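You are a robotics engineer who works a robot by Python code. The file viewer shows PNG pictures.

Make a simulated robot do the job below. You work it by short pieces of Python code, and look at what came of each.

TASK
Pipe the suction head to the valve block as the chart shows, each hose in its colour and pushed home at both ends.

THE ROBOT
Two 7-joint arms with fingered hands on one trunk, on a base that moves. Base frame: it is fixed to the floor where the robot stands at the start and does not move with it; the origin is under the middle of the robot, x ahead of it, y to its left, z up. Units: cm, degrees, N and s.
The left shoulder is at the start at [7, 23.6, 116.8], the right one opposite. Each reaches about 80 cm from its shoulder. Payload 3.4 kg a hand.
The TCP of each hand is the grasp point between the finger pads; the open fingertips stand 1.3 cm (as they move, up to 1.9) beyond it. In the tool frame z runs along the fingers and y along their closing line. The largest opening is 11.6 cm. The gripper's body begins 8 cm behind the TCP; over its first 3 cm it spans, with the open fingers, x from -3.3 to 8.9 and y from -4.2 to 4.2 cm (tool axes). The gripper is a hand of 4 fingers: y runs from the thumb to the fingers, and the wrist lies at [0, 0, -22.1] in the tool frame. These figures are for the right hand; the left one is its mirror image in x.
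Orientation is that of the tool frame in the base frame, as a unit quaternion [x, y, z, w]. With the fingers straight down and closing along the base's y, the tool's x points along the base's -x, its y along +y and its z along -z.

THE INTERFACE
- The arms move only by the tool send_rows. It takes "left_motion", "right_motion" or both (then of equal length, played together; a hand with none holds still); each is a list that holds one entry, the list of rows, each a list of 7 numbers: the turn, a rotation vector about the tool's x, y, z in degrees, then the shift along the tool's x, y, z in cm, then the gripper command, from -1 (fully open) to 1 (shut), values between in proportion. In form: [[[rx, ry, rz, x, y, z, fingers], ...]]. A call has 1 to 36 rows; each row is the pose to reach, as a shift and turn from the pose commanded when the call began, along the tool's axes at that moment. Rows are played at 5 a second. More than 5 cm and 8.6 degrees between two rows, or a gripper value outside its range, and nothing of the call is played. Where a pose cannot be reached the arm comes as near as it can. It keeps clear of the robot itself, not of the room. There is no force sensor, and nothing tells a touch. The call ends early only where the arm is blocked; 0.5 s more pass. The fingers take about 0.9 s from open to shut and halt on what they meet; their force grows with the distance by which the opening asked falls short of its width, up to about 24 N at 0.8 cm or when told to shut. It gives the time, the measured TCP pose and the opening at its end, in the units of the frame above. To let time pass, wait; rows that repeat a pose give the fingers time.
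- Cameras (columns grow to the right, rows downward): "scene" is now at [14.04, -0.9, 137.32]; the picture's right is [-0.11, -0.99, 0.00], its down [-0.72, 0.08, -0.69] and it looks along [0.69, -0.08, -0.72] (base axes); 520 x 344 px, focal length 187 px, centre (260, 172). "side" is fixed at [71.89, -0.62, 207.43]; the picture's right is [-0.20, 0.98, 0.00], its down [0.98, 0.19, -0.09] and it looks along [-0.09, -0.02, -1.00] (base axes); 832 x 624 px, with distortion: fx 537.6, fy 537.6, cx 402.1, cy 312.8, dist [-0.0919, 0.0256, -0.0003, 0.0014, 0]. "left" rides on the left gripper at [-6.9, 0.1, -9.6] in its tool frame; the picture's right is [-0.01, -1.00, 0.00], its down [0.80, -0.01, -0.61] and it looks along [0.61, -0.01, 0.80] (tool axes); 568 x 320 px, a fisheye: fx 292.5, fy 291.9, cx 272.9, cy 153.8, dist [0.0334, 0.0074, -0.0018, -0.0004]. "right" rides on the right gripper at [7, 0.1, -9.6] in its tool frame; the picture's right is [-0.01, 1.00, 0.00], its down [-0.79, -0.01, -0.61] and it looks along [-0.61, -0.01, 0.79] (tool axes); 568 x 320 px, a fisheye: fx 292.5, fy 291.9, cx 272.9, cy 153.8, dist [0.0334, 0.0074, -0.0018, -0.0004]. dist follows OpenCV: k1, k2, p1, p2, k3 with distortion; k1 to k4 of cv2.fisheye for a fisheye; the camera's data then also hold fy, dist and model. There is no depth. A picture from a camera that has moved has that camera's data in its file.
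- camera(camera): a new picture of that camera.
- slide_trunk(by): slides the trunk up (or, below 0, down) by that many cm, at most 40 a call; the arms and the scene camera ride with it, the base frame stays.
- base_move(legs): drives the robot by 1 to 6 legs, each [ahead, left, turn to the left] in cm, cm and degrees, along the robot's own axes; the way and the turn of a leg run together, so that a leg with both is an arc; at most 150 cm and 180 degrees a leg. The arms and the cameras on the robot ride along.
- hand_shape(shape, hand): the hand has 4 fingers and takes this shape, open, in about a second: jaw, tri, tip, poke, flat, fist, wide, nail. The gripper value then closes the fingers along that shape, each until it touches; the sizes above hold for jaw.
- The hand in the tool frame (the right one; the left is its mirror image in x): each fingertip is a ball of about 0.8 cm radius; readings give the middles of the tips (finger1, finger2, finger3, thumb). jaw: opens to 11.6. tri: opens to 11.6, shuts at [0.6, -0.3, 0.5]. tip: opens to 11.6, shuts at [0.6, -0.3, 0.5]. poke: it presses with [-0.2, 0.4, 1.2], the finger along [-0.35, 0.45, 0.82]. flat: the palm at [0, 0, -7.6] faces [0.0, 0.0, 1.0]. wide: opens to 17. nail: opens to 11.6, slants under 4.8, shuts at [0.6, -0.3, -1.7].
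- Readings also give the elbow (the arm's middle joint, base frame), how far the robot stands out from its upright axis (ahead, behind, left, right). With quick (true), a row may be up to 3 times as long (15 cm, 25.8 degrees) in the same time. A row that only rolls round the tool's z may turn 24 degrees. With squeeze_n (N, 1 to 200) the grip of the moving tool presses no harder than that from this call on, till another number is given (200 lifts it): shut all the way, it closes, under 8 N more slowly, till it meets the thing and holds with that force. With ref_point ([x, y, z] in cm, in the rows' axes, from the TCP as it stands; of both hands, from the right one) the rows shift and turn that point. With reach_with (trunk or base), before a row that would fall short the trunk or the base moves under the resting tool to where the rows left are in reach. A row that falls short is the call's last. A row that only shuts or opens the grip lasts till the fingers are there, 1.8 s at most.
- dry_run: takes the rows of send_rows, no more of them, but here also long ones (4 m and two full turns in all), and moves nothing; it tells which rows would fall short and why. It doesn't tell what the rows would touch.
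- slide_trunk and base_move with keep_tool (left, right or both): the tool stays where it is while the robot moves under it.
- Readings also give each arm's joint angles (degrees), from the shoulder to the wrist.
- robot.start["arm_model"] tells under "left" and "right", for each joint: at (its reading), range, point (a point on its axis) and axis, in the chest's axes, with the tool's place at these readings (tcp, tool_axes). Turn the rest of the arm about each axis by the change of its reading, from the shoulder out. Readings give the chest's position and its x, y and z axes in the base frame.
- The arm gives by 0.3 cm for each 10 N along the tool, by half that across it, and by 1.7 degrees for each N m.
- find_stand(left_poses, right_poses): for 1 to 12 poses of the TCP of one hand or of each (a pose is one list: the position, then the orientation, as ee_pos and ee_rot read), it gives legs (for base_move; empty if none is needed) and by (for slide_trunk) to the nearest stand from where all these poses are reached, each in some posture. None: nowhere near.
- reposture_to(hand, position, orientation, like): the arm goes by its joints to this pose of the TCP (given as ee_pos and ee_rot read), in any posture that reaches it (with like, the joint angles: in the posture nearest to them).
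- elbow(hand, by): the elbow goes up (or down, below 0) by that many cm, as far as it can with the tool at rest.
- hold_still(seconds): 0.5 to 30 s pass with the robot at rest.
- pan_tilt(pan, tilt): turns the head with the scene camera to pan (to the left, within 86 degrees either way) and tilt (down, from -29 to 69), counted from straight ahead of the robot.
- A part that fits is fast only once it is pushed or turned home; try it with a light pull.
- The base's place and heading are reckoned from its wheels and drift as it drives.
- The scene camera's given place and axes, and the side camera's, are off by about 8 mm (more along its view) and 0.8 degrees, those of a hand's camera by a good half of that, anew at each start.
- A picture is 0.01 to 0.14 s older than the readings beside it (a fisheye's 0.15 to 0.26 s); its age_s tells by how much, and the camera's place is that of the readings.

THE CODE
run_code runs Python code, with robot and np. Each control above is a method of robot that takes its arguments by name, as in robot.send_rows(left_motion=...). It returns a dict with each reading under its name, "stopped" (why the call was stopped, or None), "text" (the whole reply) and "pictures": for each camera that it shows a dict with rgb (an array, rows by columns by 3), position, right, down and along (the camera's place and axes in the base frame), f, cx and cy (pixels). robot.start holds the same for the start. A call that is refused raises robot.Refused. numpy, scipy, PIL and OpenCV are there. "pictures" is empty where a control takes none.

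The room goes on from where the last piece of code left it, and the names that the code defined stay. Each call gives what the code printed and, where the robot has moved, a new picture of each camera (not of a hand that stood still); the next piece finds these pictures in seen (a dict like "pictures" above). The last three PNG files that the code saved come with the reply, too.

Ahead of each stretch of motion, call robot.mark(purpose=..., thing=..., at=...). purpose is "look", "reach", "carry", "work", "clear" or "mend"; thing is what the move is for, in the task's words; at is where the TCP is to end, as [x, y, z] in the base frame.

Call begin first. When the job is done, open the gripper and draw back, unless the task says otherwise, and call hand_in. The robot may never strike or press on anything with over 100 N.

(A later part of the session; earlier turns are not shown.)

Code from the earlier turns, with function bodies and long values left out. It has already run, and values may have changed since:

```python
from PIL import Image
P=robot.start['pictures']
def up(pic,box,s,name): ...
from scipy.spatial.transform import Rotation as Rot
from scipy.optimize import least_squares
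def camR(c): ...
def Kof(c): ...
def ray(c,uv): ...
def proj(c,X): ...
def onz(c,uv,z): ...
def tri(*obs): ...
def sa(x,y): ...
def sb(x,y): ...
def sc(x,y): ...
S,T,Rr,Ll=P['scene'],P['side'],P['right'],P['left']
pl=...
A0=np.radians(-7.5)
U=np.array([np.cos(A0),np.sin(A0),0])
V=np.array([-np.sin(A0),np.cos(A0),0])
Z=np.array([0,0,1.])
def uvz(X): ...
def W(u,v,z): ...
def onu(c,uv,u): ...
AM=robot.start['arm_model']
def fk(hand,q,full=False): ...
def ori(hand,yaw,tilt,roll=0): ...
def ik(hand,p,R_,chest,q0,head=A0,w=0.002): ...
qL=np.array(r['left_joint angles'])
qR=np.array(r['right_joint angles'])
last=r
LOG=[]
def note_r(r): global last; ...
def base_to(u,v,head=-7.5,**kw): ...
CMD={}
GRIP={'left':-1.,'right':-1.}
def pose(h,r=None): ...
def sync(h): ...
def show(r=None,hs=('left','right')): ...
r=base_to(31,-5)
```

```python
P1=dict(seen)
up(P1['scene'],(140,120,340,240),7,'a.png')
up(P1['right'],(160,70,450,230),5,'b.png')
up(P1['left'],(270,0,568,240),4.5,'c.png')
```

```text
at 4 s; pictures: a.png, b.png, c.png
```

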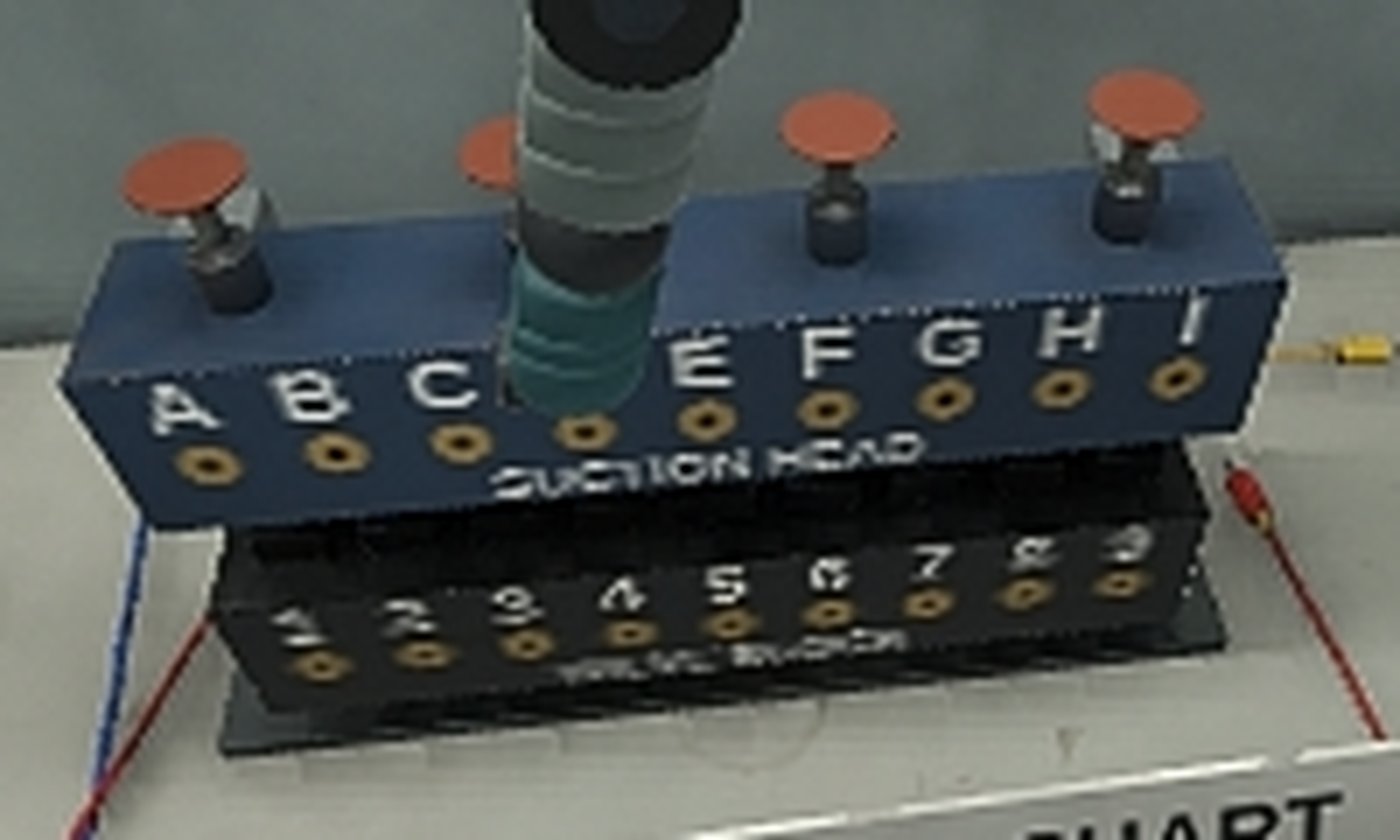

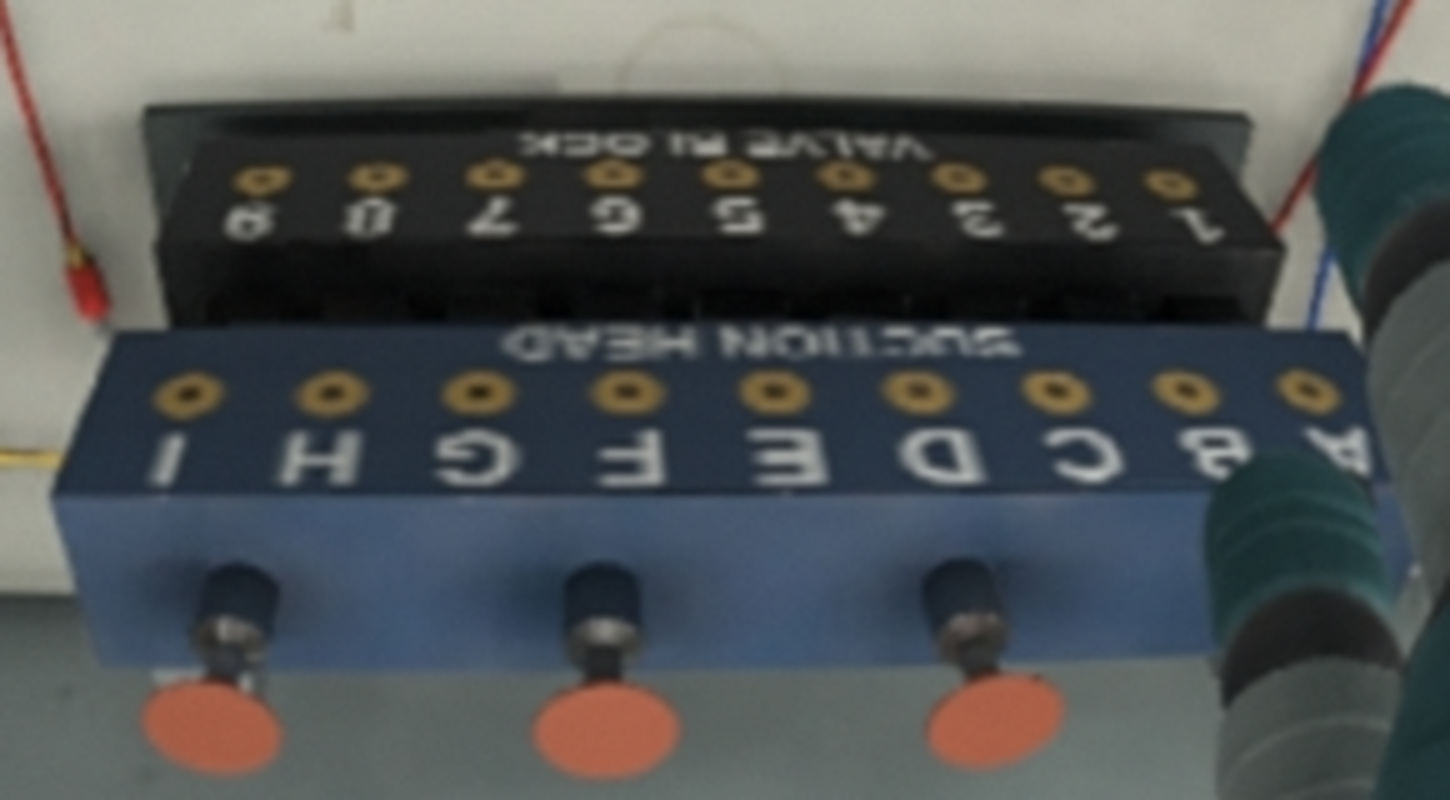

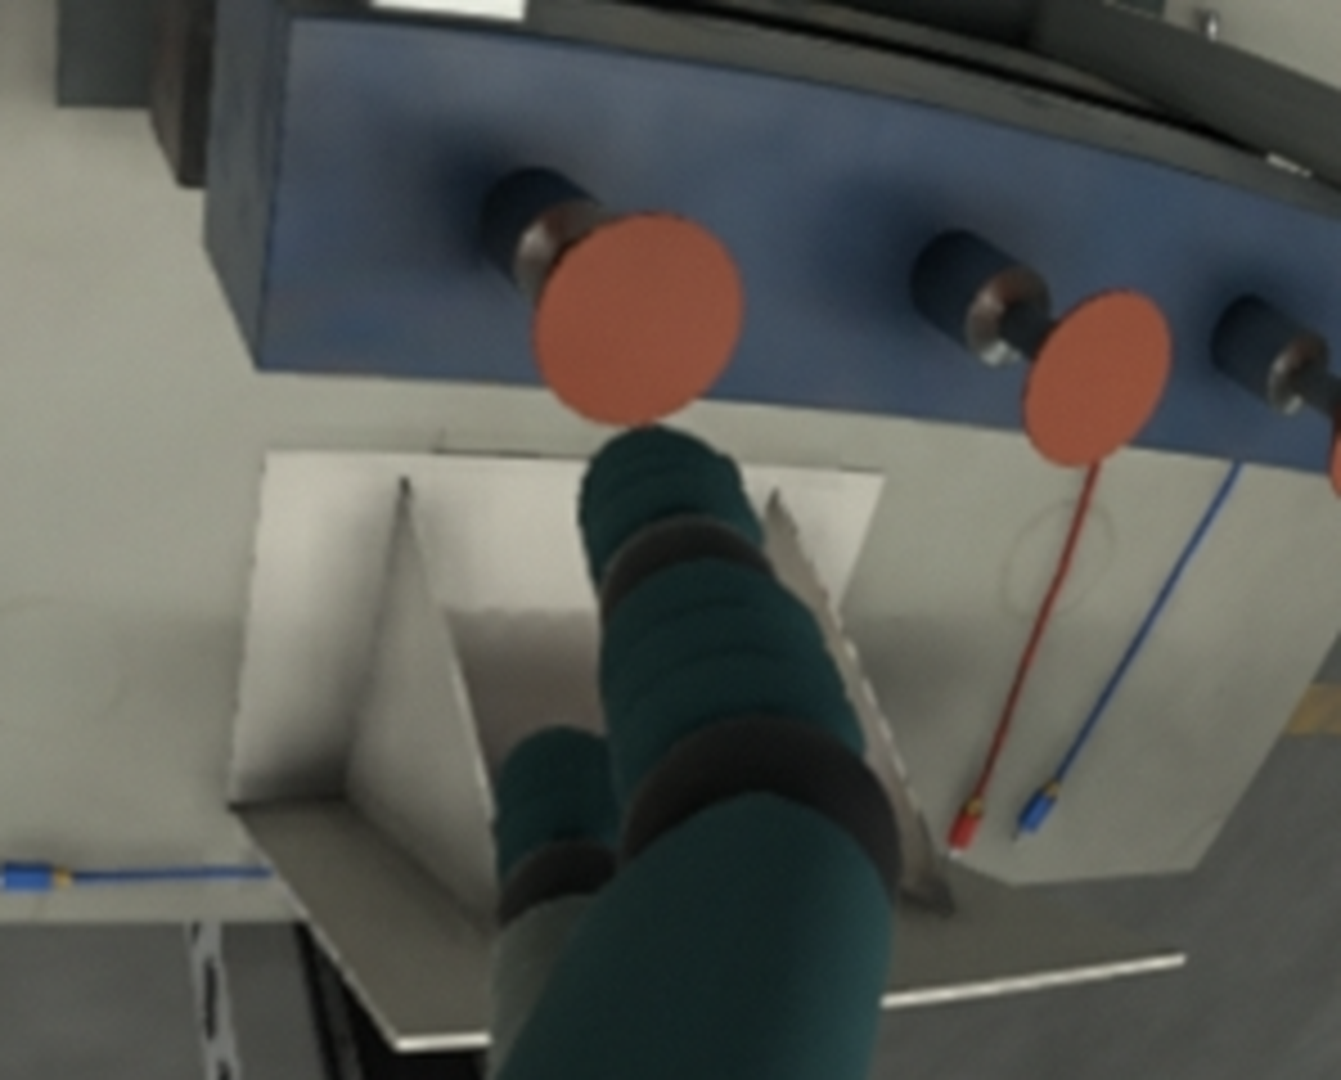

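```python
def mk(x0,y0,s): return lambda x,y:(x0+(x+.5)/s-.5,y0+(y+.5)/s-.5)
fa=mk(140,120,7);fb=mk(160,70,5);fc=mk(270,0,4.5)
S1,R1,L1=P1['scene'],P1['right'],P1['left']
vR=[(1171,185),(1067,181),(959,178),(846,176),(731,175),(613,174),(495,175),(378,177),(262,180)]
hR=[(1308,392),(1186,391),(1057,391),(919,391),(776,391),(628,392),(480,392),(332,393),(189,395)]
vS=[(322,665),(425,655),(527,644),(630,634),(730,623),(829,613),(928,603),(1025,593),(1121,583)]
hS=[(210,466),(337,454),(462,443),(585,431),(707,420),(827,409),(944,399),(1062,388),(1177,378)]
h0=[(759,899),(683,896),(606,892),(528,887),(450,881),(371,873),(293,865),(218,855),(144,844)]
for i in range(9):
    print(i+1,uvz(onu(R1,fb(*vR[i]),76.4)),uvz(onu(S1,fa(*vS[i]),76.4)),'|',uvz(onu(R1,fb(*hR[i]),76.4)),uvz(onu(S1,fa(*hS[i]),76.4)),uvz(tri((R1,fb(*hR[i])),(Rr,sc(*h0[i])))[0]))
print('plate corners',uvz(onz(R1,fb(147,106),81.8)),uvz(onz(R1,fb(1250,115),81.8)))
print('rR far',uvz(onz(R1,fb(88,290),82.3)),uvz(onz(S1,fa(1247,495),82.3)))
for k,p,q in [('chart TL',(400,1045),sb(875,443)),('chart TR',(1183,960),sb(513,329)),('stand L',(268,453),sb(852,515)),('stand R',(883,475),sb(563,424)),('head',(260,369),sb(869,687)),('b1near',None,None)]:
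    if p: X,e=tri((L1,fc(*p)),(T,q));print(k,uvz(X),e)
d=ray(L1,fc(950,912));p=L1['position'];print('rib top',uvz(p+d*((-15-p@V)/(d@V))))
```

```text
1 [76.4  11.58 88.28] [76.4  12.97 87.67] | [ 76.4   11.48 101.8 ] [ 76.4   13.05 101.2 ] [ 76.    11.1  102.33]
2 [76.4   7.31 88.18] [76.4   8.62 87.66] | [ 76.4    7.25 101.72] [ 76.4    8.63 101.26] [ 75.9    6.87 102.39]
3 [76.4   3.05 88.1 ] [76.4   4.25 87.74] | [ 76.4    3.03 101.67] [ 76.4    4.23 101.27] [ 75.83   2.7  102.45]
4 [76.4  -1.26 88.05] [76.4  -0.21 87.74] | [ 76.4   -1.24 101.62] [ 76.4   -0.17 101.35] [ 75.77  -1.49 102.5 ]
5 [76.4  -5.55 88.  ] [76.4  -4.59 87.83] | [ 76.4   -5.5  101.57] [ 76.4   -4.59 101.38] [ 75.68  -5.65 102.58]
6 [76.4  -9.9  87.88] [76.4  -8.97 87.86] | [ 76.4   -9.82 101.55] [ 76.4   -9.   101.42] [ 75.66  -9.85 102.58]
7 [ 76.4  -14.24  87.85] [ 76.4  -13.41  87.88] | [ 76.4  -14.11 101.47] [ 76.4  -13.35 101.43] [ 75.48 -14.   102.74]
8 [ 76.4  -18.58  87.82] [ 76.4  -17.8   87.92] | [ 76.4  -18.47 101.44] [ 76.4  -17.8  101.48] [ 75.5  -18.16 102.7 ]
9 [ 76.4  -22.97  87.8 ] [ 76.4  -22.19  87.97] | [ 76.4  -22.81 101.45] [ 76.4  -22.2  101.49] [ 75.54 -22.35 102.65]
plate corners [ 75.86 -28.88  81.8 ] [76.26 17.73 81.8 ]
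rR far [ 84.43 -32.97  82.3 ] [ 84.74 -32.16  82.3 ]
chart TL [ 58.37   8.82 108.41] [array([ 1. , -0.3]), array([ 0.6, -0.1])]
chart TR [ 58.79 -20.99 108.15] [array([ 1.1, -0.8]), array([ 0.9, -0.6])]
stand L [62.35  8.93 82.26] [array([ 0.6, -0.3]), array([ 0.5, -0.1])]
stand R [ 62.85 -20.88  81.84] [array([ 0.8, -0.7]), array([ 0.8, -0.6])]
head [ 76.32  14.53 106.19] [array([ 2. , -0.9]), array([ 1. , -0.2])]
rib top [ 55.44 -15.   102.16]
at 4 s; pictures: none, as the robot has not moved
```

```python
def boxd(p,lo,hi):
    lo=np.array(lo);hi=np.array(hi);q=np.maximum(lo-p,p-hi)
    return np.linalg.norm(np.maximum(q,0),axis=-1)+np.minimum(q.max(-1),0)
def segd2(p,a,b):
    a=np.array(a);b=np.array(b);t=np.clip(((p-a)@(b-a))/((b-a)@(b-a)),0,1);return np.linalg.norm(p-a-t[...,None]*(b-a),axis=-1)
FU=76.0
def obst(p):
    p=np.atleast_2d(p);o={}
    o['head']=boxd(p,(FU,-25.3,98.3),(83.5,14.6,106.8))
    o['valve']=boxd(p,(FU,-25.5,81),(86,14.6,97))
    o['plate']=boxd(p,(75.8,-28.5,81),(89.5,17.7,82.6))
    o['post']=np.minimum(boxd(p,(83,10,81),(87,14,108)),boxd(p,(83,-25,81),(87,-21,108)))
    o['cups']=boxd(p,(77.4,-22.5,106),(82.3,11.8,112.3))
    dv=np.maximum(np.maximum(-21.2-p[:,1],p[:,1]-9),0)
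    o['chart']=np.hypot(segd2(p[:,[0,2]],(44,81.5),(58.8,108.8)),dv)-.2
    o['rib']=np.minimum(*[np.hypot(segd2(p[:,[0,2]],(61.5,82),(55.4,102)),p[:,1]-v) for v in(-15,3.2)])
    o['wall']=106-p[:,0]
    return o
def armballs(h,q,chest=None,head=None):
    chest=np.array(last['chest position']) if chest is None else chest
    head=np.radians(last['robot x, y, heading'][2]) if head is None else head
    C=Rot.from_euler('z',head).as_matrix();P_,Rt,pts=fk(h,q,True)
    w=lambda x:uvz(C@x+chest);B=[]
    for t in np.linspace(0,1,8): B.append(('upper',w(pts[1]*(1-t)+pts[3]*t),5.))
    for t in np.linspace(0,1,10): B.append(('fore',w(pts[3]*(1-t)+pts[5]*t),4.8 if t in(0,1) else 4.))
    s=1 if h=='right' else -1
    for n,x,rr in [('wr',(0,0,-17),3.5),('wr',(0,0,-13.5),3.5),('palm',(0,1.5,-10.5),3.3),('palm',(0,-1.5,-10.5),3.3),('cam',(7.4*s,0,-9.7),1.9),('cam',(5*s,0,-11),1.5),('fing',(0,0,-4),2.2)]:
        B.append((n,w(P_+Rt@np.array(x)),rr))
    return B
def clear(h,q,**k):
    B=armballs(h,q,**k);o=obst(np.array([b[1] for b in B]));rr=np.array([b[2] for b in B]);res=[]
    for n,d in o.items():
        i=np.argmin(d-rr);res.append((round(float((d-rr)[i]),1),n,B[i][0]))
    return sorted(res)[:2]
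def plug_side(pic,c,tip,z=82.3):
    a=uvz(onz(pic,c,z));b=uvz(onz(pic,tip,z));return a,np.degrees(np.arctan2(b[1]-a[1],b[0]-a[0]))
print(plug_side(T,sb(833,868),sb(816,908)))
ch=np.array(last['chest position']);hd=np.radians(last['robot x, y, heading'][2])
qL=np.array(last['left_joint angles'])
qm=np.array([95,50,-105,100,80,-72,-40.])
for nm,p,yaw,tl in [('via',W(80,32,108),-12,12),('via2',W(84,30,104),-12,12),('above',W(93,19,90),-12,12),('r1far',W(97,17.8,82.5),-12,12),('v3',W(74,3,88),0,12),('v3back',W(71,3,88),0,12),('v5back',W(71,-5.5,88),0,12)]:
    q,e,el=ik('left',p,ori('left',yaw,tl),ch,qm,hd);print(nm,q,round(e,2),el,clear('left',q))
    if nm.startswith('via'):
        for t in np.linspace(0,1,9):
            qq=qL*(1-t)+q*t;print('   ',uvz(Rot.from_euler('z',hd).as_matrix()@fk('left',qq)[0]+ch),clear('left',qq))
```

```text
(array([95.06, 17.94, 82.3 ]), np.float64(-4.402240785451527))
via [111.    71.43 -92.74  97.22  95.97 -94.66 -75.44] 0.0 [ 48.39  43.66 120.74] [(16.1, 'head', 'fing'), (16.8, 'cups', 'palm')]
    [ 78.7   19.46 119.67] [(11.5, 'cups', 'fing'), (14.9, 'post', 'fing')]
    [ 80.24   9.35 121.86] [(10.7, 'cups', 'fing'), (15.3, 'post', 'fing')]
    [ 82.08   3.29 129.99] [(16.3, 'wall', 'cam'), (17.1, 'cups', 'fing')]
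    [ 86.36   4.5  139.28] [(14.4, 'wall', 'cam'), (19.2, 'chart', 'upper')]
    [ 92.74  12.2  143.65] [(12.3, 'wall', 'cam'), (19.2, 'chart', 'upper')]
    [ 98.17  22.28 139.58] [(9.4, 'wall', 'fing'), (19.2, 'chart', 'upper')]
    [ 98.72  29.97 128.48] [(9.0, 'wall', 'fing'), (19.2, 'chart', 'upper')]
    [ 92.25  32.79 115.88] [(14.4, 'wall', 'fing'), (18.5, 'cups', 'palm')]
    [ 80.  32. 108.] [(16.1, 'head', 'fing'), (16.8, 'cups', 'palm')]
via2 [106.41  64.36 -95.81  91.06  94.25 -87.39 -75.05] 0.0 [ 51.57  42.06 120.57] [(12.9, 'head', 'palm'), (13.0, 'post', 'palm')]
    [ 78.7   19.46 119.67] [(11.5, 'cups', 'fing'), (14.9, 'post', 'fing')]
    [ 80.33   9.31 121.12] [(10.0, 'cups', 'fing'), (14.6, 'post', 'fing')]
    [ 82.47   2.84 128.19] [(15.4, 'cups', 'fing'), (15.5, 'wall', 'cam')]
    [ 87.29   3.13 136.5 ] [(13.0, 'wall', 'cam'), (19.0, 'chart', 'upper')]
    [ 94.35   9.75 140.32] [(10.3, 'wall', 'cam'), (19.1, 'chart', 'upper')]
    [100.5   19.18 136.16] [(7.0, 'wall', 'fing'), (19.2, 'chart', 'upper')]
    [101.72  26.98 125.12] [(6.0, 'wall', 'fing'), (19.0, 'cups', 'palm')]
    [ 95.81  30.41 112.35] [(10.9, 'wall', 'fing'), (15.2, 'post', 'palm')]
    [ 84.  30. 104.] [(12.9, 'head', 'palm'), (13.0, 'post', 'palm')]
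above [ 89.76  36.91 -99.59  67.6   89.6  -69.69 -70.36] 0.0 [ 61.21  32.76 116.22] [(2.0, 'post', 'palm'), (3.2, 'valve', 'palm')]
r1far [ 79.46  20.63 -97.12  39.01  90.64 -63.73 -82.54] 0.0 [ 63.72  25.57 111.58] [(2.0, 'post', 'fore'), (2.2, 'head', 'fore')]
v3 [  91.11   34.28 -104.14  114.43   73.09  -75.67   -6.39] 0.0 [ 61.82  31.7  116.56] [(0.6, 'valve', 'fing'), (0.9, 'head', 'palm')]
v3back [  90.77   35.73 -104.31  120.91   71.19  -77.23   -1.35] 0.0 [ 61.48  32.31 116.41] [(2.4, 'rib', 'cam'), (2.6, 'chart', 'fore')]
v5back [  89.64   17.73 -102.32  108.98   73.5   -78.98    4.31] 0.0 [ 64.52  24.25 116.02] [(2.6, 'chart', 'fore'), (3.6, 'valve', 'fing')]
at 4 s; pictures: none, as the robot has not moved
```

```python
def quat(R_): return Rot.from_matrix(R_).as_quat().tolist()
p=W(80,30,105);R_=ori('left',-8,12)
q,e,el=ik('left',p,R_,ch,qm,hd)
robot.mark(purpose='reach',thing='red hose plug',at=W(97,17.8,82.5).tolist())
r=note_r(robot.reposture_to(hand='left',position=p.tolist(),orientation=quat(R_),like=q.tolist()))
CMD['left']=(p,R_)
show(hs=['left'])
```

```text
t 9.2 stopped None base [29.48, -8.8, -7.7] chest [ 30.73  -4.81 116.62]
left uvz [ 80.01  30.07 104.95] err [ 0.01  0.07 -0.05] [0.11 0.07 0.15] w 11.6 elbow [ 48.72  43.7  119.66] q [105.4, 71.4, -90.4, 102.2, 93.0, -91.8, -66.7]
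   tips [[-1.9, 6.55, 0.49], [1.88, 6.58, 0.49], [1.97, -6.63, 0.42], [-1.95, -6.65, 0.49]]
at 9 s; pictures: scene, left, side
```

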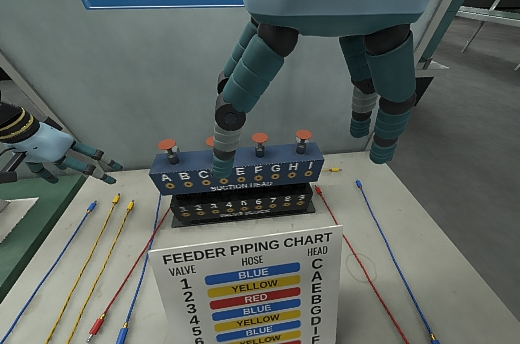

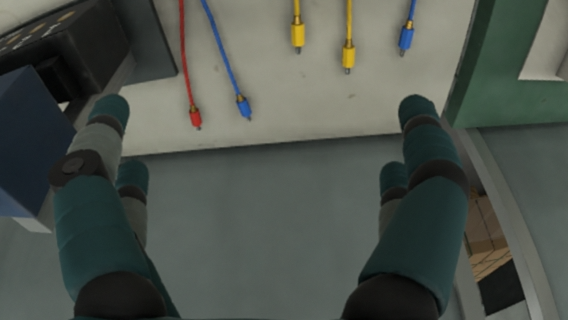

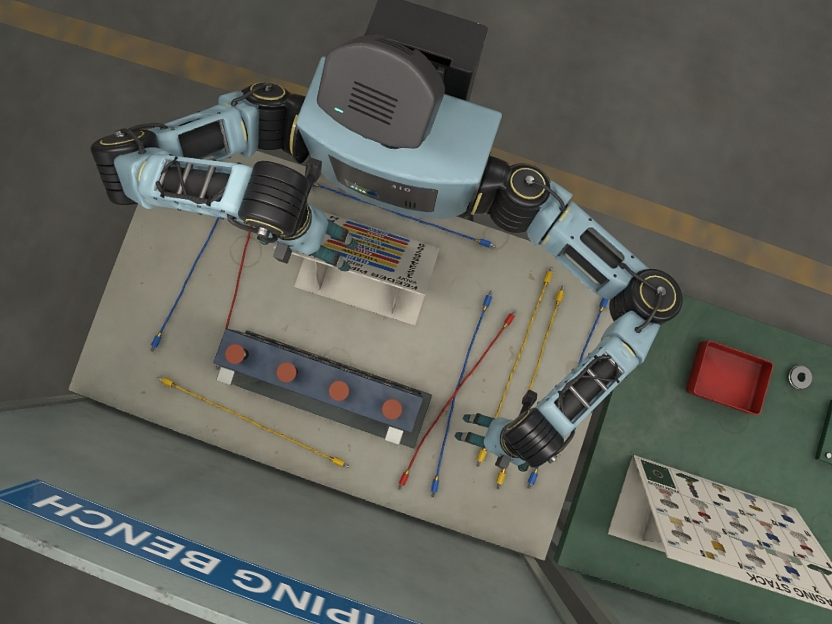

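```python
from scipy.spatial.transform import Slerp
def gw(w): return float(np.clip(1-2*w/11.6,-1,1))
def path(h,wps,step=4.0,astep=7.5,blend=0.0,ease=True):
    """wps: list of (pos,R,grip or None); returns list of absolute poses"""
    Ps=[CMD[h][0]]+[np.array(w[0],float) for w in wps];Rs=[CMD[h][1]]+[w[1] for w in wps]
    Gs=[GRIP[h]]
    for w in wps: Gs.append(Gs[-1] if len(w)<3 or w[2] is None else w[2])
    steps=[(w[3] if len(w)>3 else step) for w in wps]
    c=[max(np.linalg.norm(Ps[i+1]-Ps[i])/steps[i],np.degrees(Rot.from_matrix(Rs[i].T@Rs[i+1]).magnitude())/astep,abs(Gs[i+1]-Gs[i])/0.45,1e-3) for i in range(len(wps))]
    s=np.r_[0,np.cumsum(c)];sl=Slerp(s,Rot.from_matrix(np.array(Rs)));Ps=np.array(Ps)
    n=max(1,int(np.ceil(s[-1]-1e-6)))
    if ease and n>=3:
        wts=np.r_[.5,np.ones(n-1),.5];ts=np.cumsum(wts)/wts.sum()*s[-1]
    else: ts=np.arange(1,n+1)/n*s[-1]
    at=lambda t:np.array([np.interp(t,s,Ps[:,k]) for k in range(3)])
    out=[]
    for t in ts:
        t=min(t,s[-1]);b=min(blend,t,s[-1]-t)
        p=np.mean([at(t+d) for d in np.linspace(-b,b,7)],0)
        out.append((p,sl(t).as_matrix(),float(np.interp(t,s,Gs))))
    return out
def rows_of(h,poses):
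    p0,R0=CMD[h]
    return [[*np.degrees(Rot.from_matrix(R0.T@R_).as_rotvec()).tolist(),*(R0.T@(p-p0)).tolist(),g] for p,R_,g in poses]
def play(PS,**kw):
    n=max(len(v) for v in PS.values())
    PS={h:v+[v[-1]]*(n-len(v)) for h,v in PS.items()}
    for i in range(0,n,36):
        a={h+'_motion':[rows_of(h,v[i:i+36])] for h,v in PS.items()}
        r=note_r(robot.send_rows(**a,**kw))
        for h,v in PS.items():
            e=v[i:i+36][-1];CMD[h]=(e[0],e[1]);GRIP[h]=e[2]
        if r['stopped'] or 'short' in r['text']:
            print('!!',r['stopped'],r['text'][:600]);show(r,PS.keys())
            for h in PS: sync(h)
            raise RuntimeError('stopped')
    return r
def go(h,wps,step=4.0,astep=7.5,blend=0.0,ease=True,**kw): return play({h:path(h,wps,step,astep,blend,ease)},**kw)
def check(h,poses,q0=None):
    q=np.array(last[h+'_joint angles'] if q0 is None else q0,float);ch=np.array(last['chest position']);hd=np.radians(last['robot x, y, heading'][2]);worst=[];em=0
    for p,R_,g in poses:
        q,e,el=ik(h,p,R_,ch,q,hd);em=max(em,e);worst.append((clear(h,q)[0],uvz(p).round(1).tolist()))
    print('n',len(poses),'ikerr',round(em,2),'worst',sorted(worst)[:2],'qend',q.round(0))
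def snap(h,tag):
    c=robot.camera(camera=h);pic=c['pictures'][h]
    d=dict(tag=tag,h=h,pic=pic,pose=pose(h),tips=np.array(last[h+'_fingertips']),cmd=CMD[h]);LOG.append(d);return d
d0=snap('left','via')
print(d0['pic']['age_s'])
print('red',uvz(onz(d0['pic'],(195,118),82.3)),'blue',uvz(onz(d0['pic'],(244,108),82.3)),uvz(onz(d0['pic'],(298,36),82.3)),uvz(onz(d0['pic'],(348,58),82.3)),uvz(onz(d0['pic'],(405,38),82.3)))
ps=path('left',[(W(92,22,94),ori('left',-5,12),gw(5)),(W(95,19,90),ori('left',-5,12),gw(3.6))])
check('left',ps)
r=play({'left':ps});show(hs=['left']);print(r['text'][:300])
d1=snap('left','above r1')
up(d1['pic'],None,2.5,'a.png')
```

```text
0.208
red [97.48 16.42 82.3 ] blue [96.68 23.84 82.3 ] [86.77 31.98 82.3 ] [90.25 37.81 82.3 ] [87.77 44.8  82.3 ]
n 7 ikerr 0.0 worst [((2.6, 'post', 'fore'), [95.0, 19.0, 90.0]), ((3.3, 'post', 'palm'), [94.0, 20.0, 91.4])] qend [ 88.  32. -96.  59.  87. -72. -67.]
t 11.1 stopped None base [29.48, -8.8, -7.7] chest [ 30.69  -4.84 116.81]
left uvz [95.08 18.97 90.02] err [ 0.08 -0.03  0.02] [0.27 0.11 0.06] w 3.67 elbow [ 62.23  30.95 115.83] q [87.7, 32.4, -96.1, 60.2, 86.8, -71.7, -66.0]
   tips [[-1.89, 2.57, 0.47], [1.83, 2.62, 0.33], [1.89, -2.62, 0.35], [-1.85, -2.53, 0.37]]
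time_s: 11.1
left_ee_pos: [96.74, 6.4, 90.02]
left_ee_rot: [0.989, -0.108, 0.103, 0.009]
left_gripper_width: 3.67
left_shape: tip
left_fingertips: [[-1.89, 2.57, 0.47], [1.83, 2.62, 0.33], [1.89, -2.62, 0.35], [-1.85, -2.53, 0.37]]
left_joint angles: [87.7, 32.4, -96.1, 60.2, 86.8, -71.7, -66.0]
lef
at 11 s; pictures: scene, left, side, a.png
```

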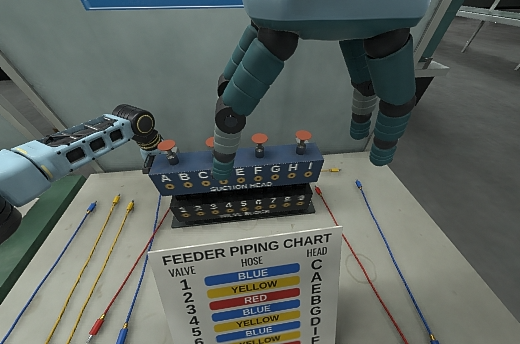

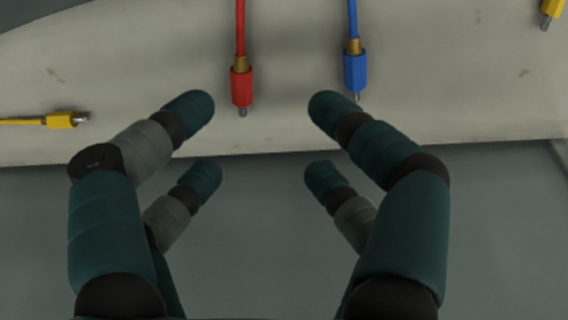

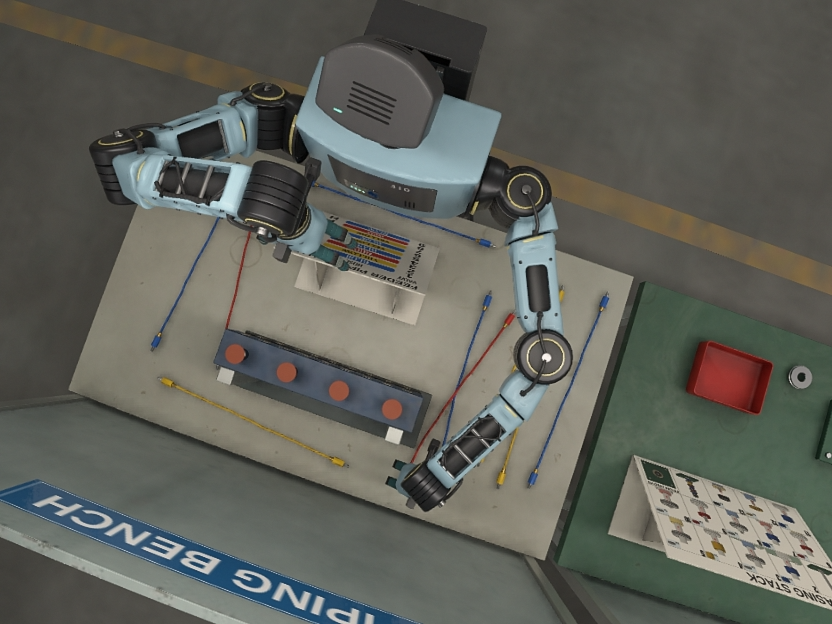

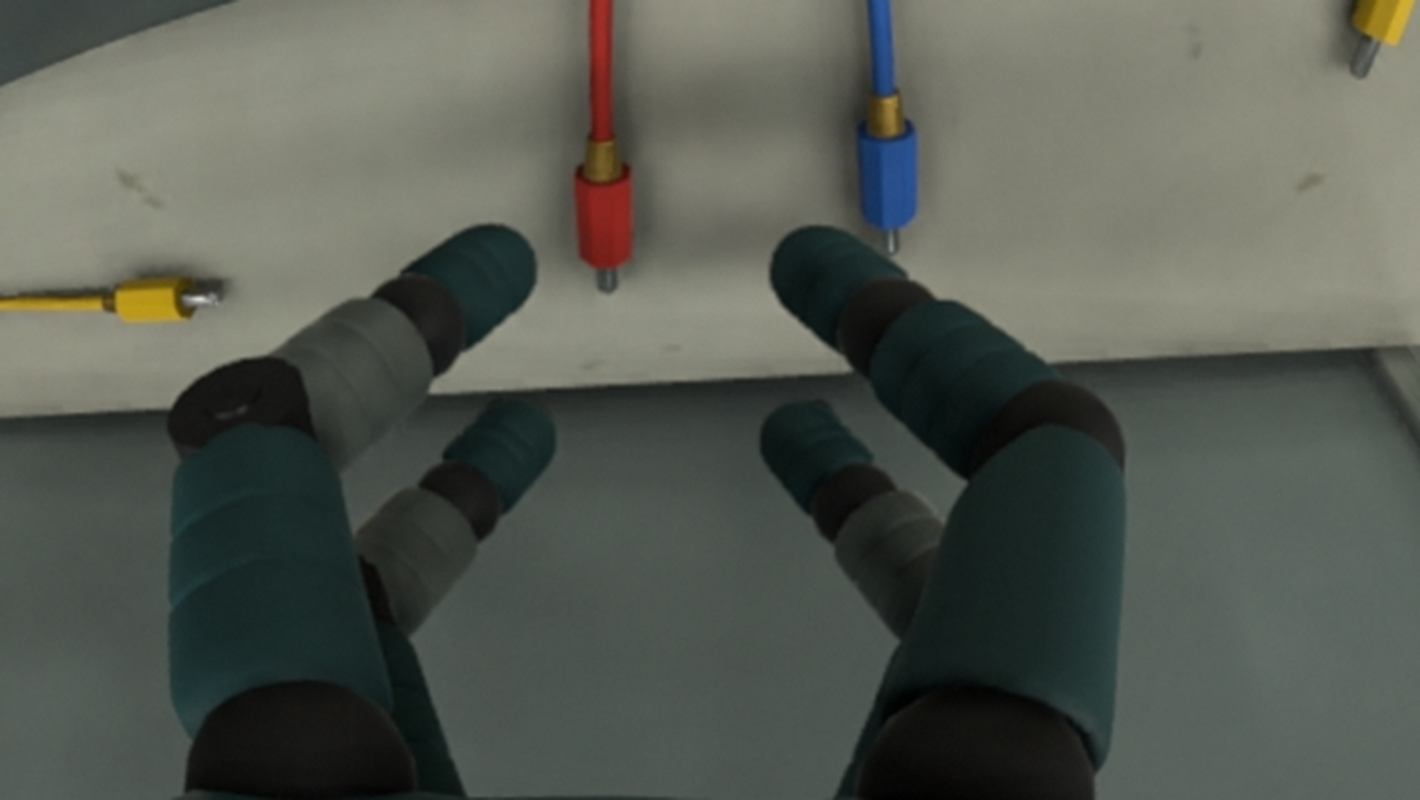

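```python
from PIL import ImageDraw
def mount_of(d):
    p,R_=d['pose'];c=d['pic'];return R_.T@(np.array(c['position'])-p),R_.T@camR(c)
for d in (d0,d1): print(mount_of(d)[0],np.round(mount_of(d)[1],4).tolist())
M0={'left':mount_of(d1)}
dR1=dict(tag='R1',h='right',pic=P1['right'],pose=(W(58.26,-11.39,126.26),Rot.from_quat([0.067,0.998,-0.001,-0.002]).as_matrix()),tips=np.array(last['right_fingertips']))
dR0=dict(tag='R0',h='right',pic=P['right'],pose=pose('right',robot.start),tips=np.array(last['right_fingertips']))
M0['right']=mount_of(dR0);print(M0['right'],mount_of(dR1))
CAL={'left':np.zeros(6),'right':np.zeros(6)}
def toolcam(h,cal=None):
    cal=CAL[h] if cal is None else cal
    t,Rm=M0[h];Rm=Rm@Rot.from_rotvec(np.radians(cal[3:6])).as_matrix()
    c={k:P[h][k] for k in('f','fy','cx','cy','dist','model')};c.update(position=t+cal[:3],right=Rm[:,0],down=Rm[:,1],along=Rm[:,2]);return c
def worldcam(d,cal=None):
    c=toolcam(d['h'],cal);p,R_=d['pose']
    c.update(position=p+R_@c['position'],right=R_@c['right'],down=R_@c['down'],along=R_@c['along'],rgb=d['pic']['rgb']);return c
def ballout(c,X,rad,n=40):
    d=X-c['position'];L=np.linalg.norm(d);d=d/L;a=np.cross(d,c['down']);a/=np.linalg.norm(a);b=np.cross(d,a);t=np.linspace(0,2*np.pi,n)
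    s=rad/L;return proj(c,c['position']+d*np.sqrt(1-s*s)+s*(np.outer(np.cos(t),a)+np.outer(np.sin(t),b)))
def overlay(rgb,box,s,curves=(),pts=(),name=None,gain=1.0,flip=False):
    im=Image.fromarray(np.clip(255*(np.asarray(rgb)/255.)**(1/gain),0,255).astype(np.uint8)).crop(box);im=im.resize((int(im.width*s),int(im.height*s)),Image.BICUBIC);D=ImageDraw.Draw(im)
    f=lambda q:((q[0]-box[0]+.5)*s-.5,(q[1]-box[1]+.5)*s-.5)
    for cv,col in curves: D.line([f(q) for q in cv],fill=col,width=1)
    for ps,col in pts:
        for q in np.atleast_2d(ps): x,y=f(q);D.ellipse([x-1.5,y-1.5,x+1.5,y+1.5],fill=col)
    if name: im.save(name)
    return im
tc=toolcam('left')
overlay(d1['pic']['rgb'],(150,30,390,220),6,[(ballout(tc,X,.8),'white') for X in d1['tips']],name='a.png',gain=1.4)
overlay(d0['pic']['rgb'],(60,20,460,220),3.6,[(ballout(tc,X,.8),'white') for X in d0['tips']],name='b.png',gain=1.4)
overlay(dR1['pic']['rgb'],(60,20,490,220),3.4,[(ballout(toolcam('right'),X,.8),'white') for X in dR1['tips']],name='c.png',gain=1.4)
```

```text
[-6.78  0.11 -9.64] [[-0.0098, 0.7953, 0.6062], [-0.9999, -0.0085, -0.0049], [0.0013, -0.6063, 0.7953]]
[-6.92 -0.06 -9.71] [[-0.0076, 0.7933, 0.6087], [-0.9999, -0.0069, -0.0034], [0.0015, -0.6087, 0.7934]]
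(array([ 6.85,  0.08, -9.61]), array([[-0.01, -0.8 , -0.61],
       [ 1.  , -0.01, -0.01],
       [-0.  , -0.61,  0.8 ]])) (array([ 6.82,  0.08, -9.53]), array([[-0.01, -0.79, -0.61],
       [ 1.  , -0.01, -0.  ],
       [-0.  , -0.61,  0.79]]))
at 11 s; pictures: a.png, b.png, c.png
```

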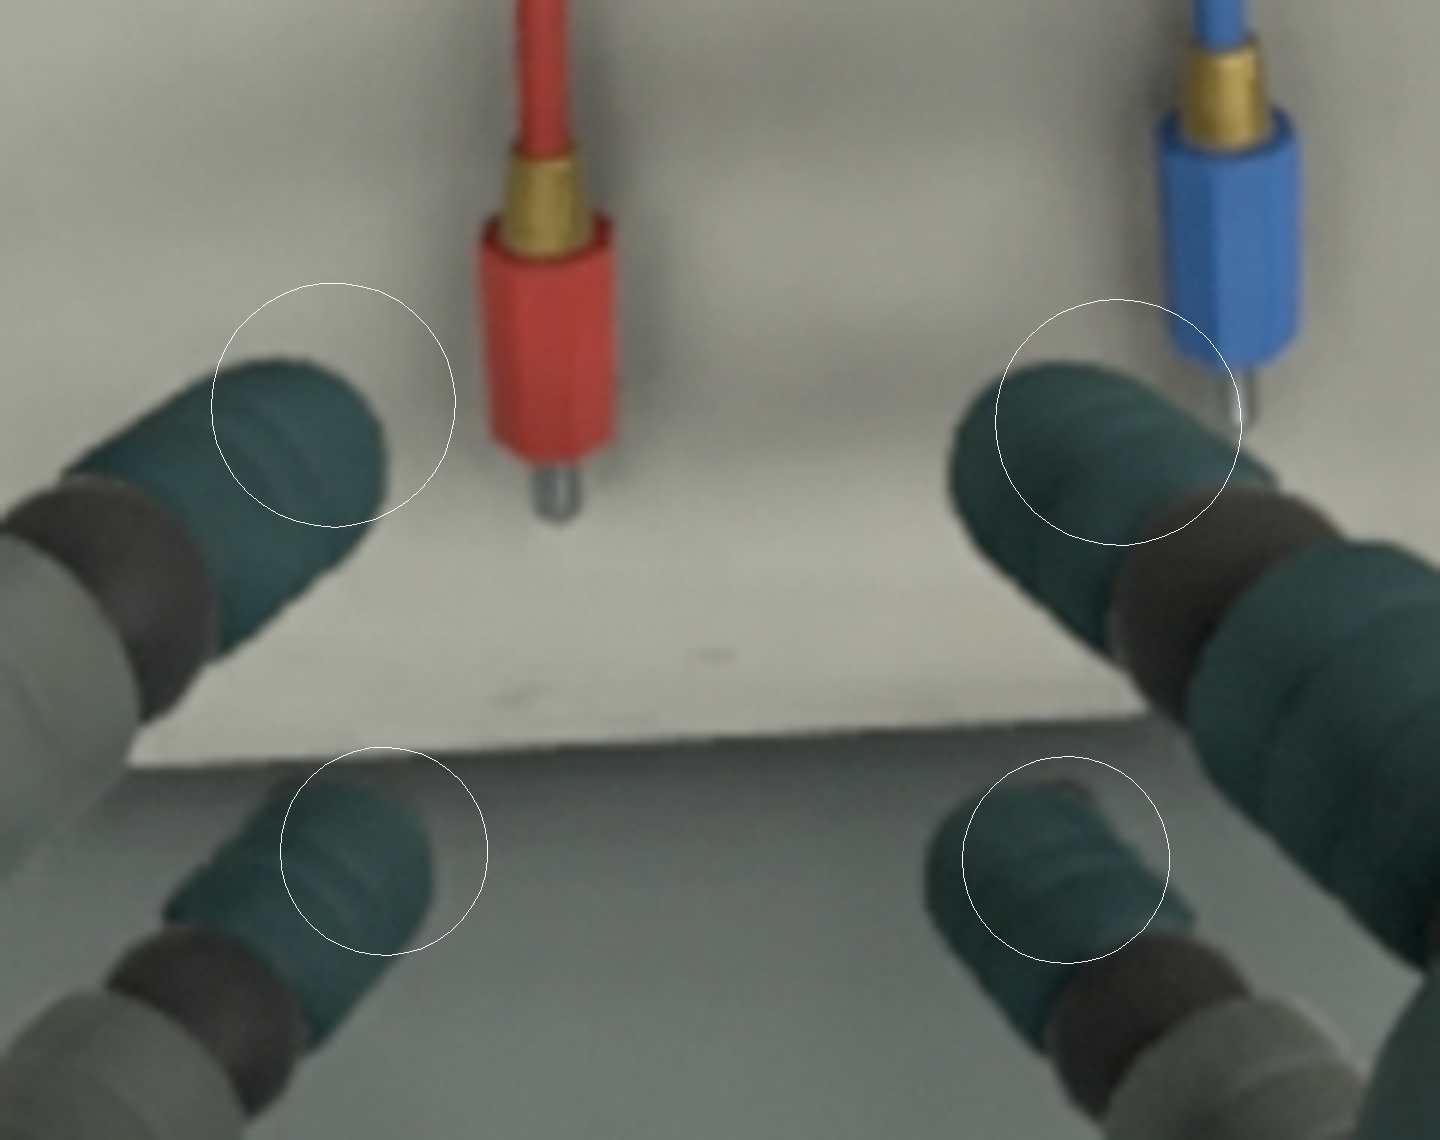

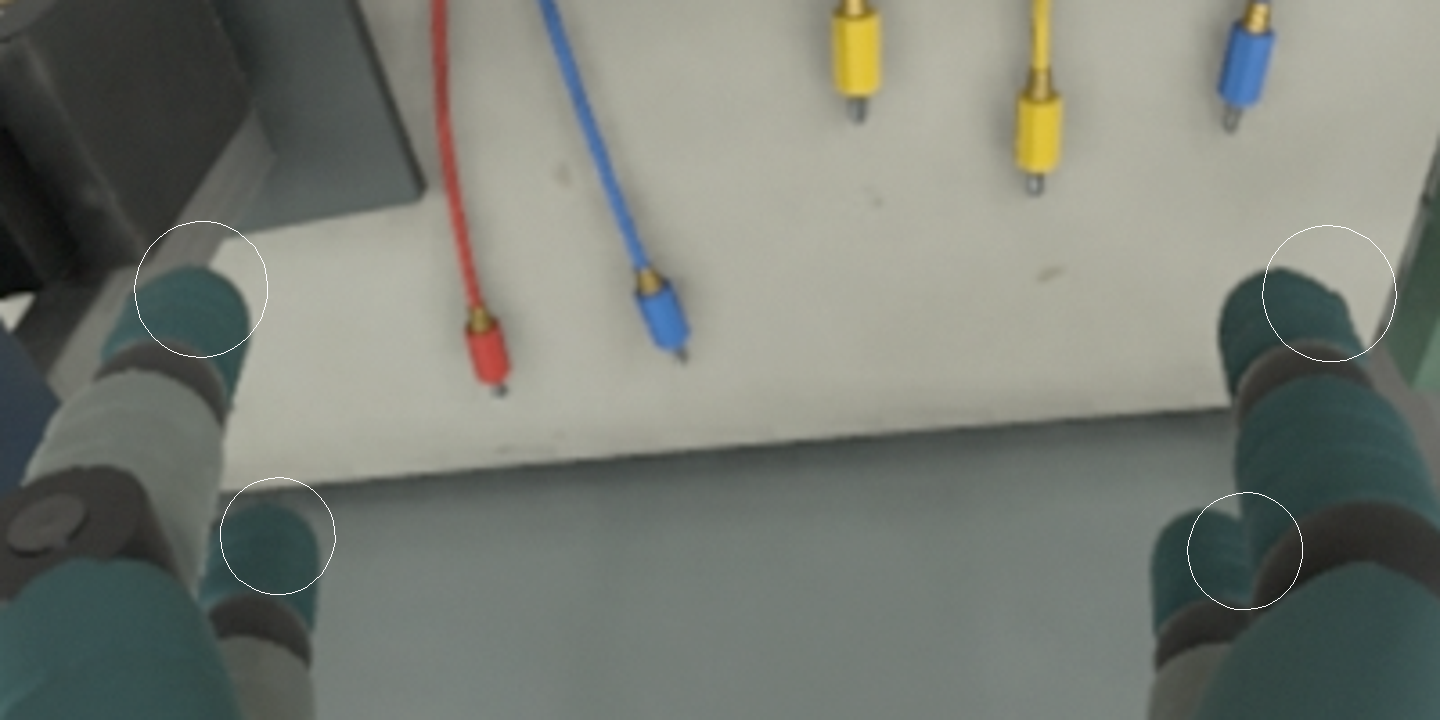

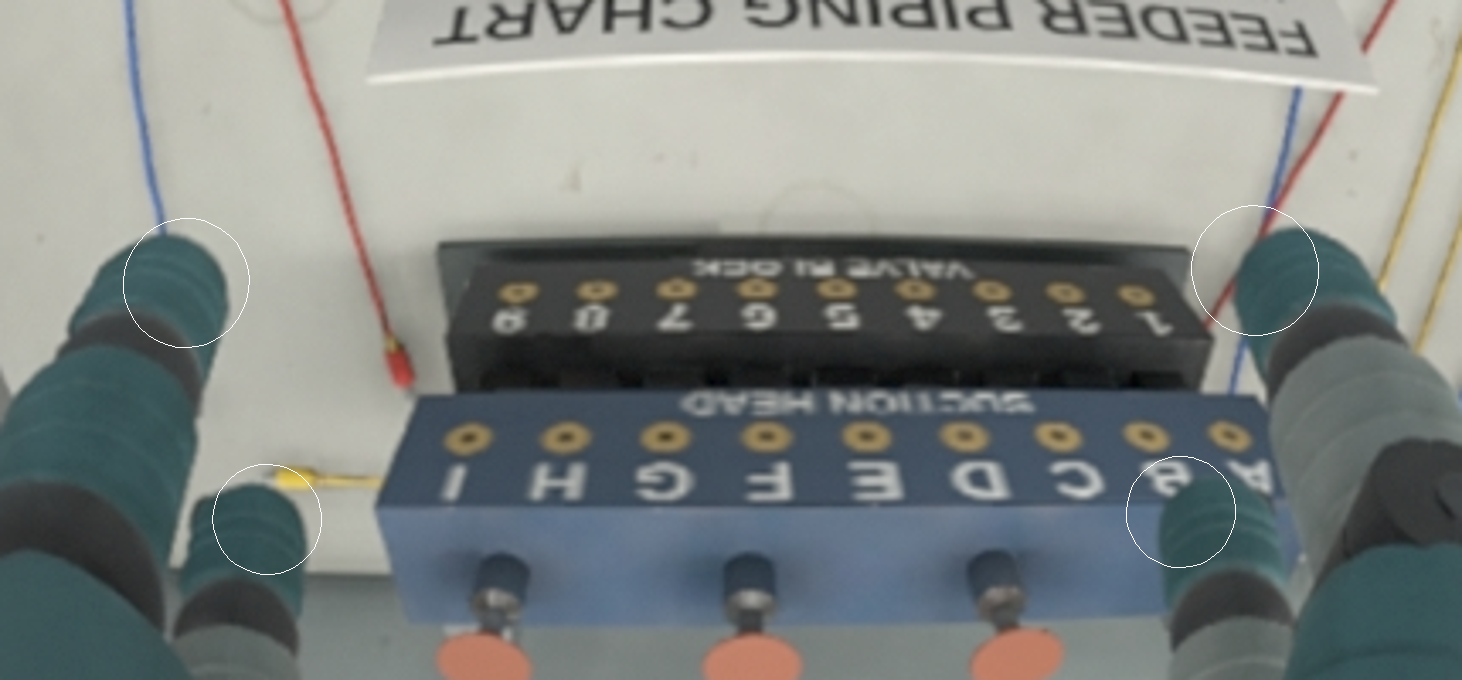

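```python
ms=[mount_of(d) for d in (d0,d1)]
M0['left']=(np.array([-6.9,0.07,-9.63]),Rot.from_matrix([m[1] for m in ms]).mean().as_matrix())
M0['right']=(np.array([6.93,0.08,-9.6]),M0['right'][1])
f1=mk(150,30,6);f0=mk(60,20,3.6);fr=mk(60,20,3.4)
# (tip centre, side(+1: max col, -1: min col), col, top row)
TIPOBS={'left':[((-1.9,2.6,.4),1,*f1(387,359)),((-1.9,-2.58,.4),-1,*f1(949,361)),((1.9,2.6,.37),1,*f1(434,779)),((1.9,-2.6,.37),-1,*f1(926,779)),
((-1.9,6.6,.5),1,*f0(250,265)),((-1.9,-6.6,.5),-1,*f0(1219,268)),((1.9,6.6,.5),1,*f0(319,503)),((1.9,-6.6,.5),-1,*f0(1152,510))],
'right':[((1.9,-6.6,.5),1,*fr(229,234)),((1.9,6.6,.5),-1,*fr(1234,228)),((-1.9,-6.6,.5),1,*fr(306,484)),((-1.9,6.6,.5),-1,*fr(1160,474))]}
def tipres(h,cal,rad):
    c=toolcam(h,cal);o=[]
    for X,s,col,row in TIPOBS[h]:
        u=ballout(c,np.array(X),rad,120);o+=[(u[:,0].max() if s>0 else u[:,0].min())-col,u[:,1].min()-row]
    return np.array(o)
def f(x): return np.r_[tipres('left',x[:6],x[12])/1.0,tipres('right',x[6:12],x[12])/1.0,x[:3]/.4,x[3:6]/.4,x[6:9]/.4,x[9:12]/.4,(x[12]-.8)/.05]
s=least_squares(f,np.r_[np.zeros(12),.8]);print(s.x,s.fun[:24]);print(np.sqrt(np.diag(np.linalg.inv(s.jac.T@s.jac))))
CAL['left']=s.x[:6].copy();CAL['right']=s.x[6:12].copy()
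def campose(d):
    # tool pose averaged from the arm reading and the camera's own reading
    c=d['pic'];t,Rm=M0[d['h']];R2=camR(c)@Rm.T;p2=np.array(c['position'])-R2@t
    p,R_=d['pose0'];return (p+p2)/2,Rot.from_matrix([R_,R2]).mean().as_matrix()
for d in (d0,d1,dR0,dR1):
    d['pose0']=d['pose'];d['pose']=campose(d)
def snap(h,tag):
    c=robot.camera(camera=h);pic=c['pictures'][h]
    d=dict(tag=tag,h=h,pic=pic,pose0=pose(h),tips=np.array(last[h+'_fingertips']),cmd=CMD[h],base=tuple(last['robot x, y, heading']));d['pose']=campose(d);LOG.append(d);return d
w0,w1=worldcam(d0),worldcam(d1)
for nm,a,b in [('red tip',f0(500,390),f1(557,508)),('blue tip',f0(682,356),f1(1237,418)),('stain',f0(1049,273),(1310/2.5-.3,182/2.5-.3)),('ytip',f0(858,116),(1361/2.5-.3,68/2.5-.3))]:
    X,e=tri((w0,a),(w1,b));print(nm,uvz(X),e)
```

```text
[-0.6  -0.51 -0.5  -0.22 -0.02  0.08 -0.21 -0.13  0.44 -0.07  0.06 -0.09  0.66] [ 0.3  -0.13  0.61 -0.23  0.88  1.7  -1.25  2.43 -0.15 -1.03 -0.38 -1.04  0.02 -0.7  -0.05 -0.93  0.25  0.19 -0.24 -0.61  0.01 -0.11  0.02  0.59]
[0.07 0.08 0.1  0.36 0.32 0.17 0.07 0.1  0.08 0.37 0.37 0.17 0.02]
red tip [98.81 17.09 83.23] [array([0.3, 1.3]), array([-0.5, -2.8])]
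blue tip [98.03 24.85 83.21] [array([0.3, 1.3]), array([-0.4, -2.7])]
stain [96.14 39.18 82.34] [array([0.2, 0.8]), array([-0.2, -1.4])]
ytip [88.27 32.6  86.78] [array([ 4.2, 17.9]), array([ -4.4, -40.7])]
at 11 s; pictures: none, as the robot has not moved
```

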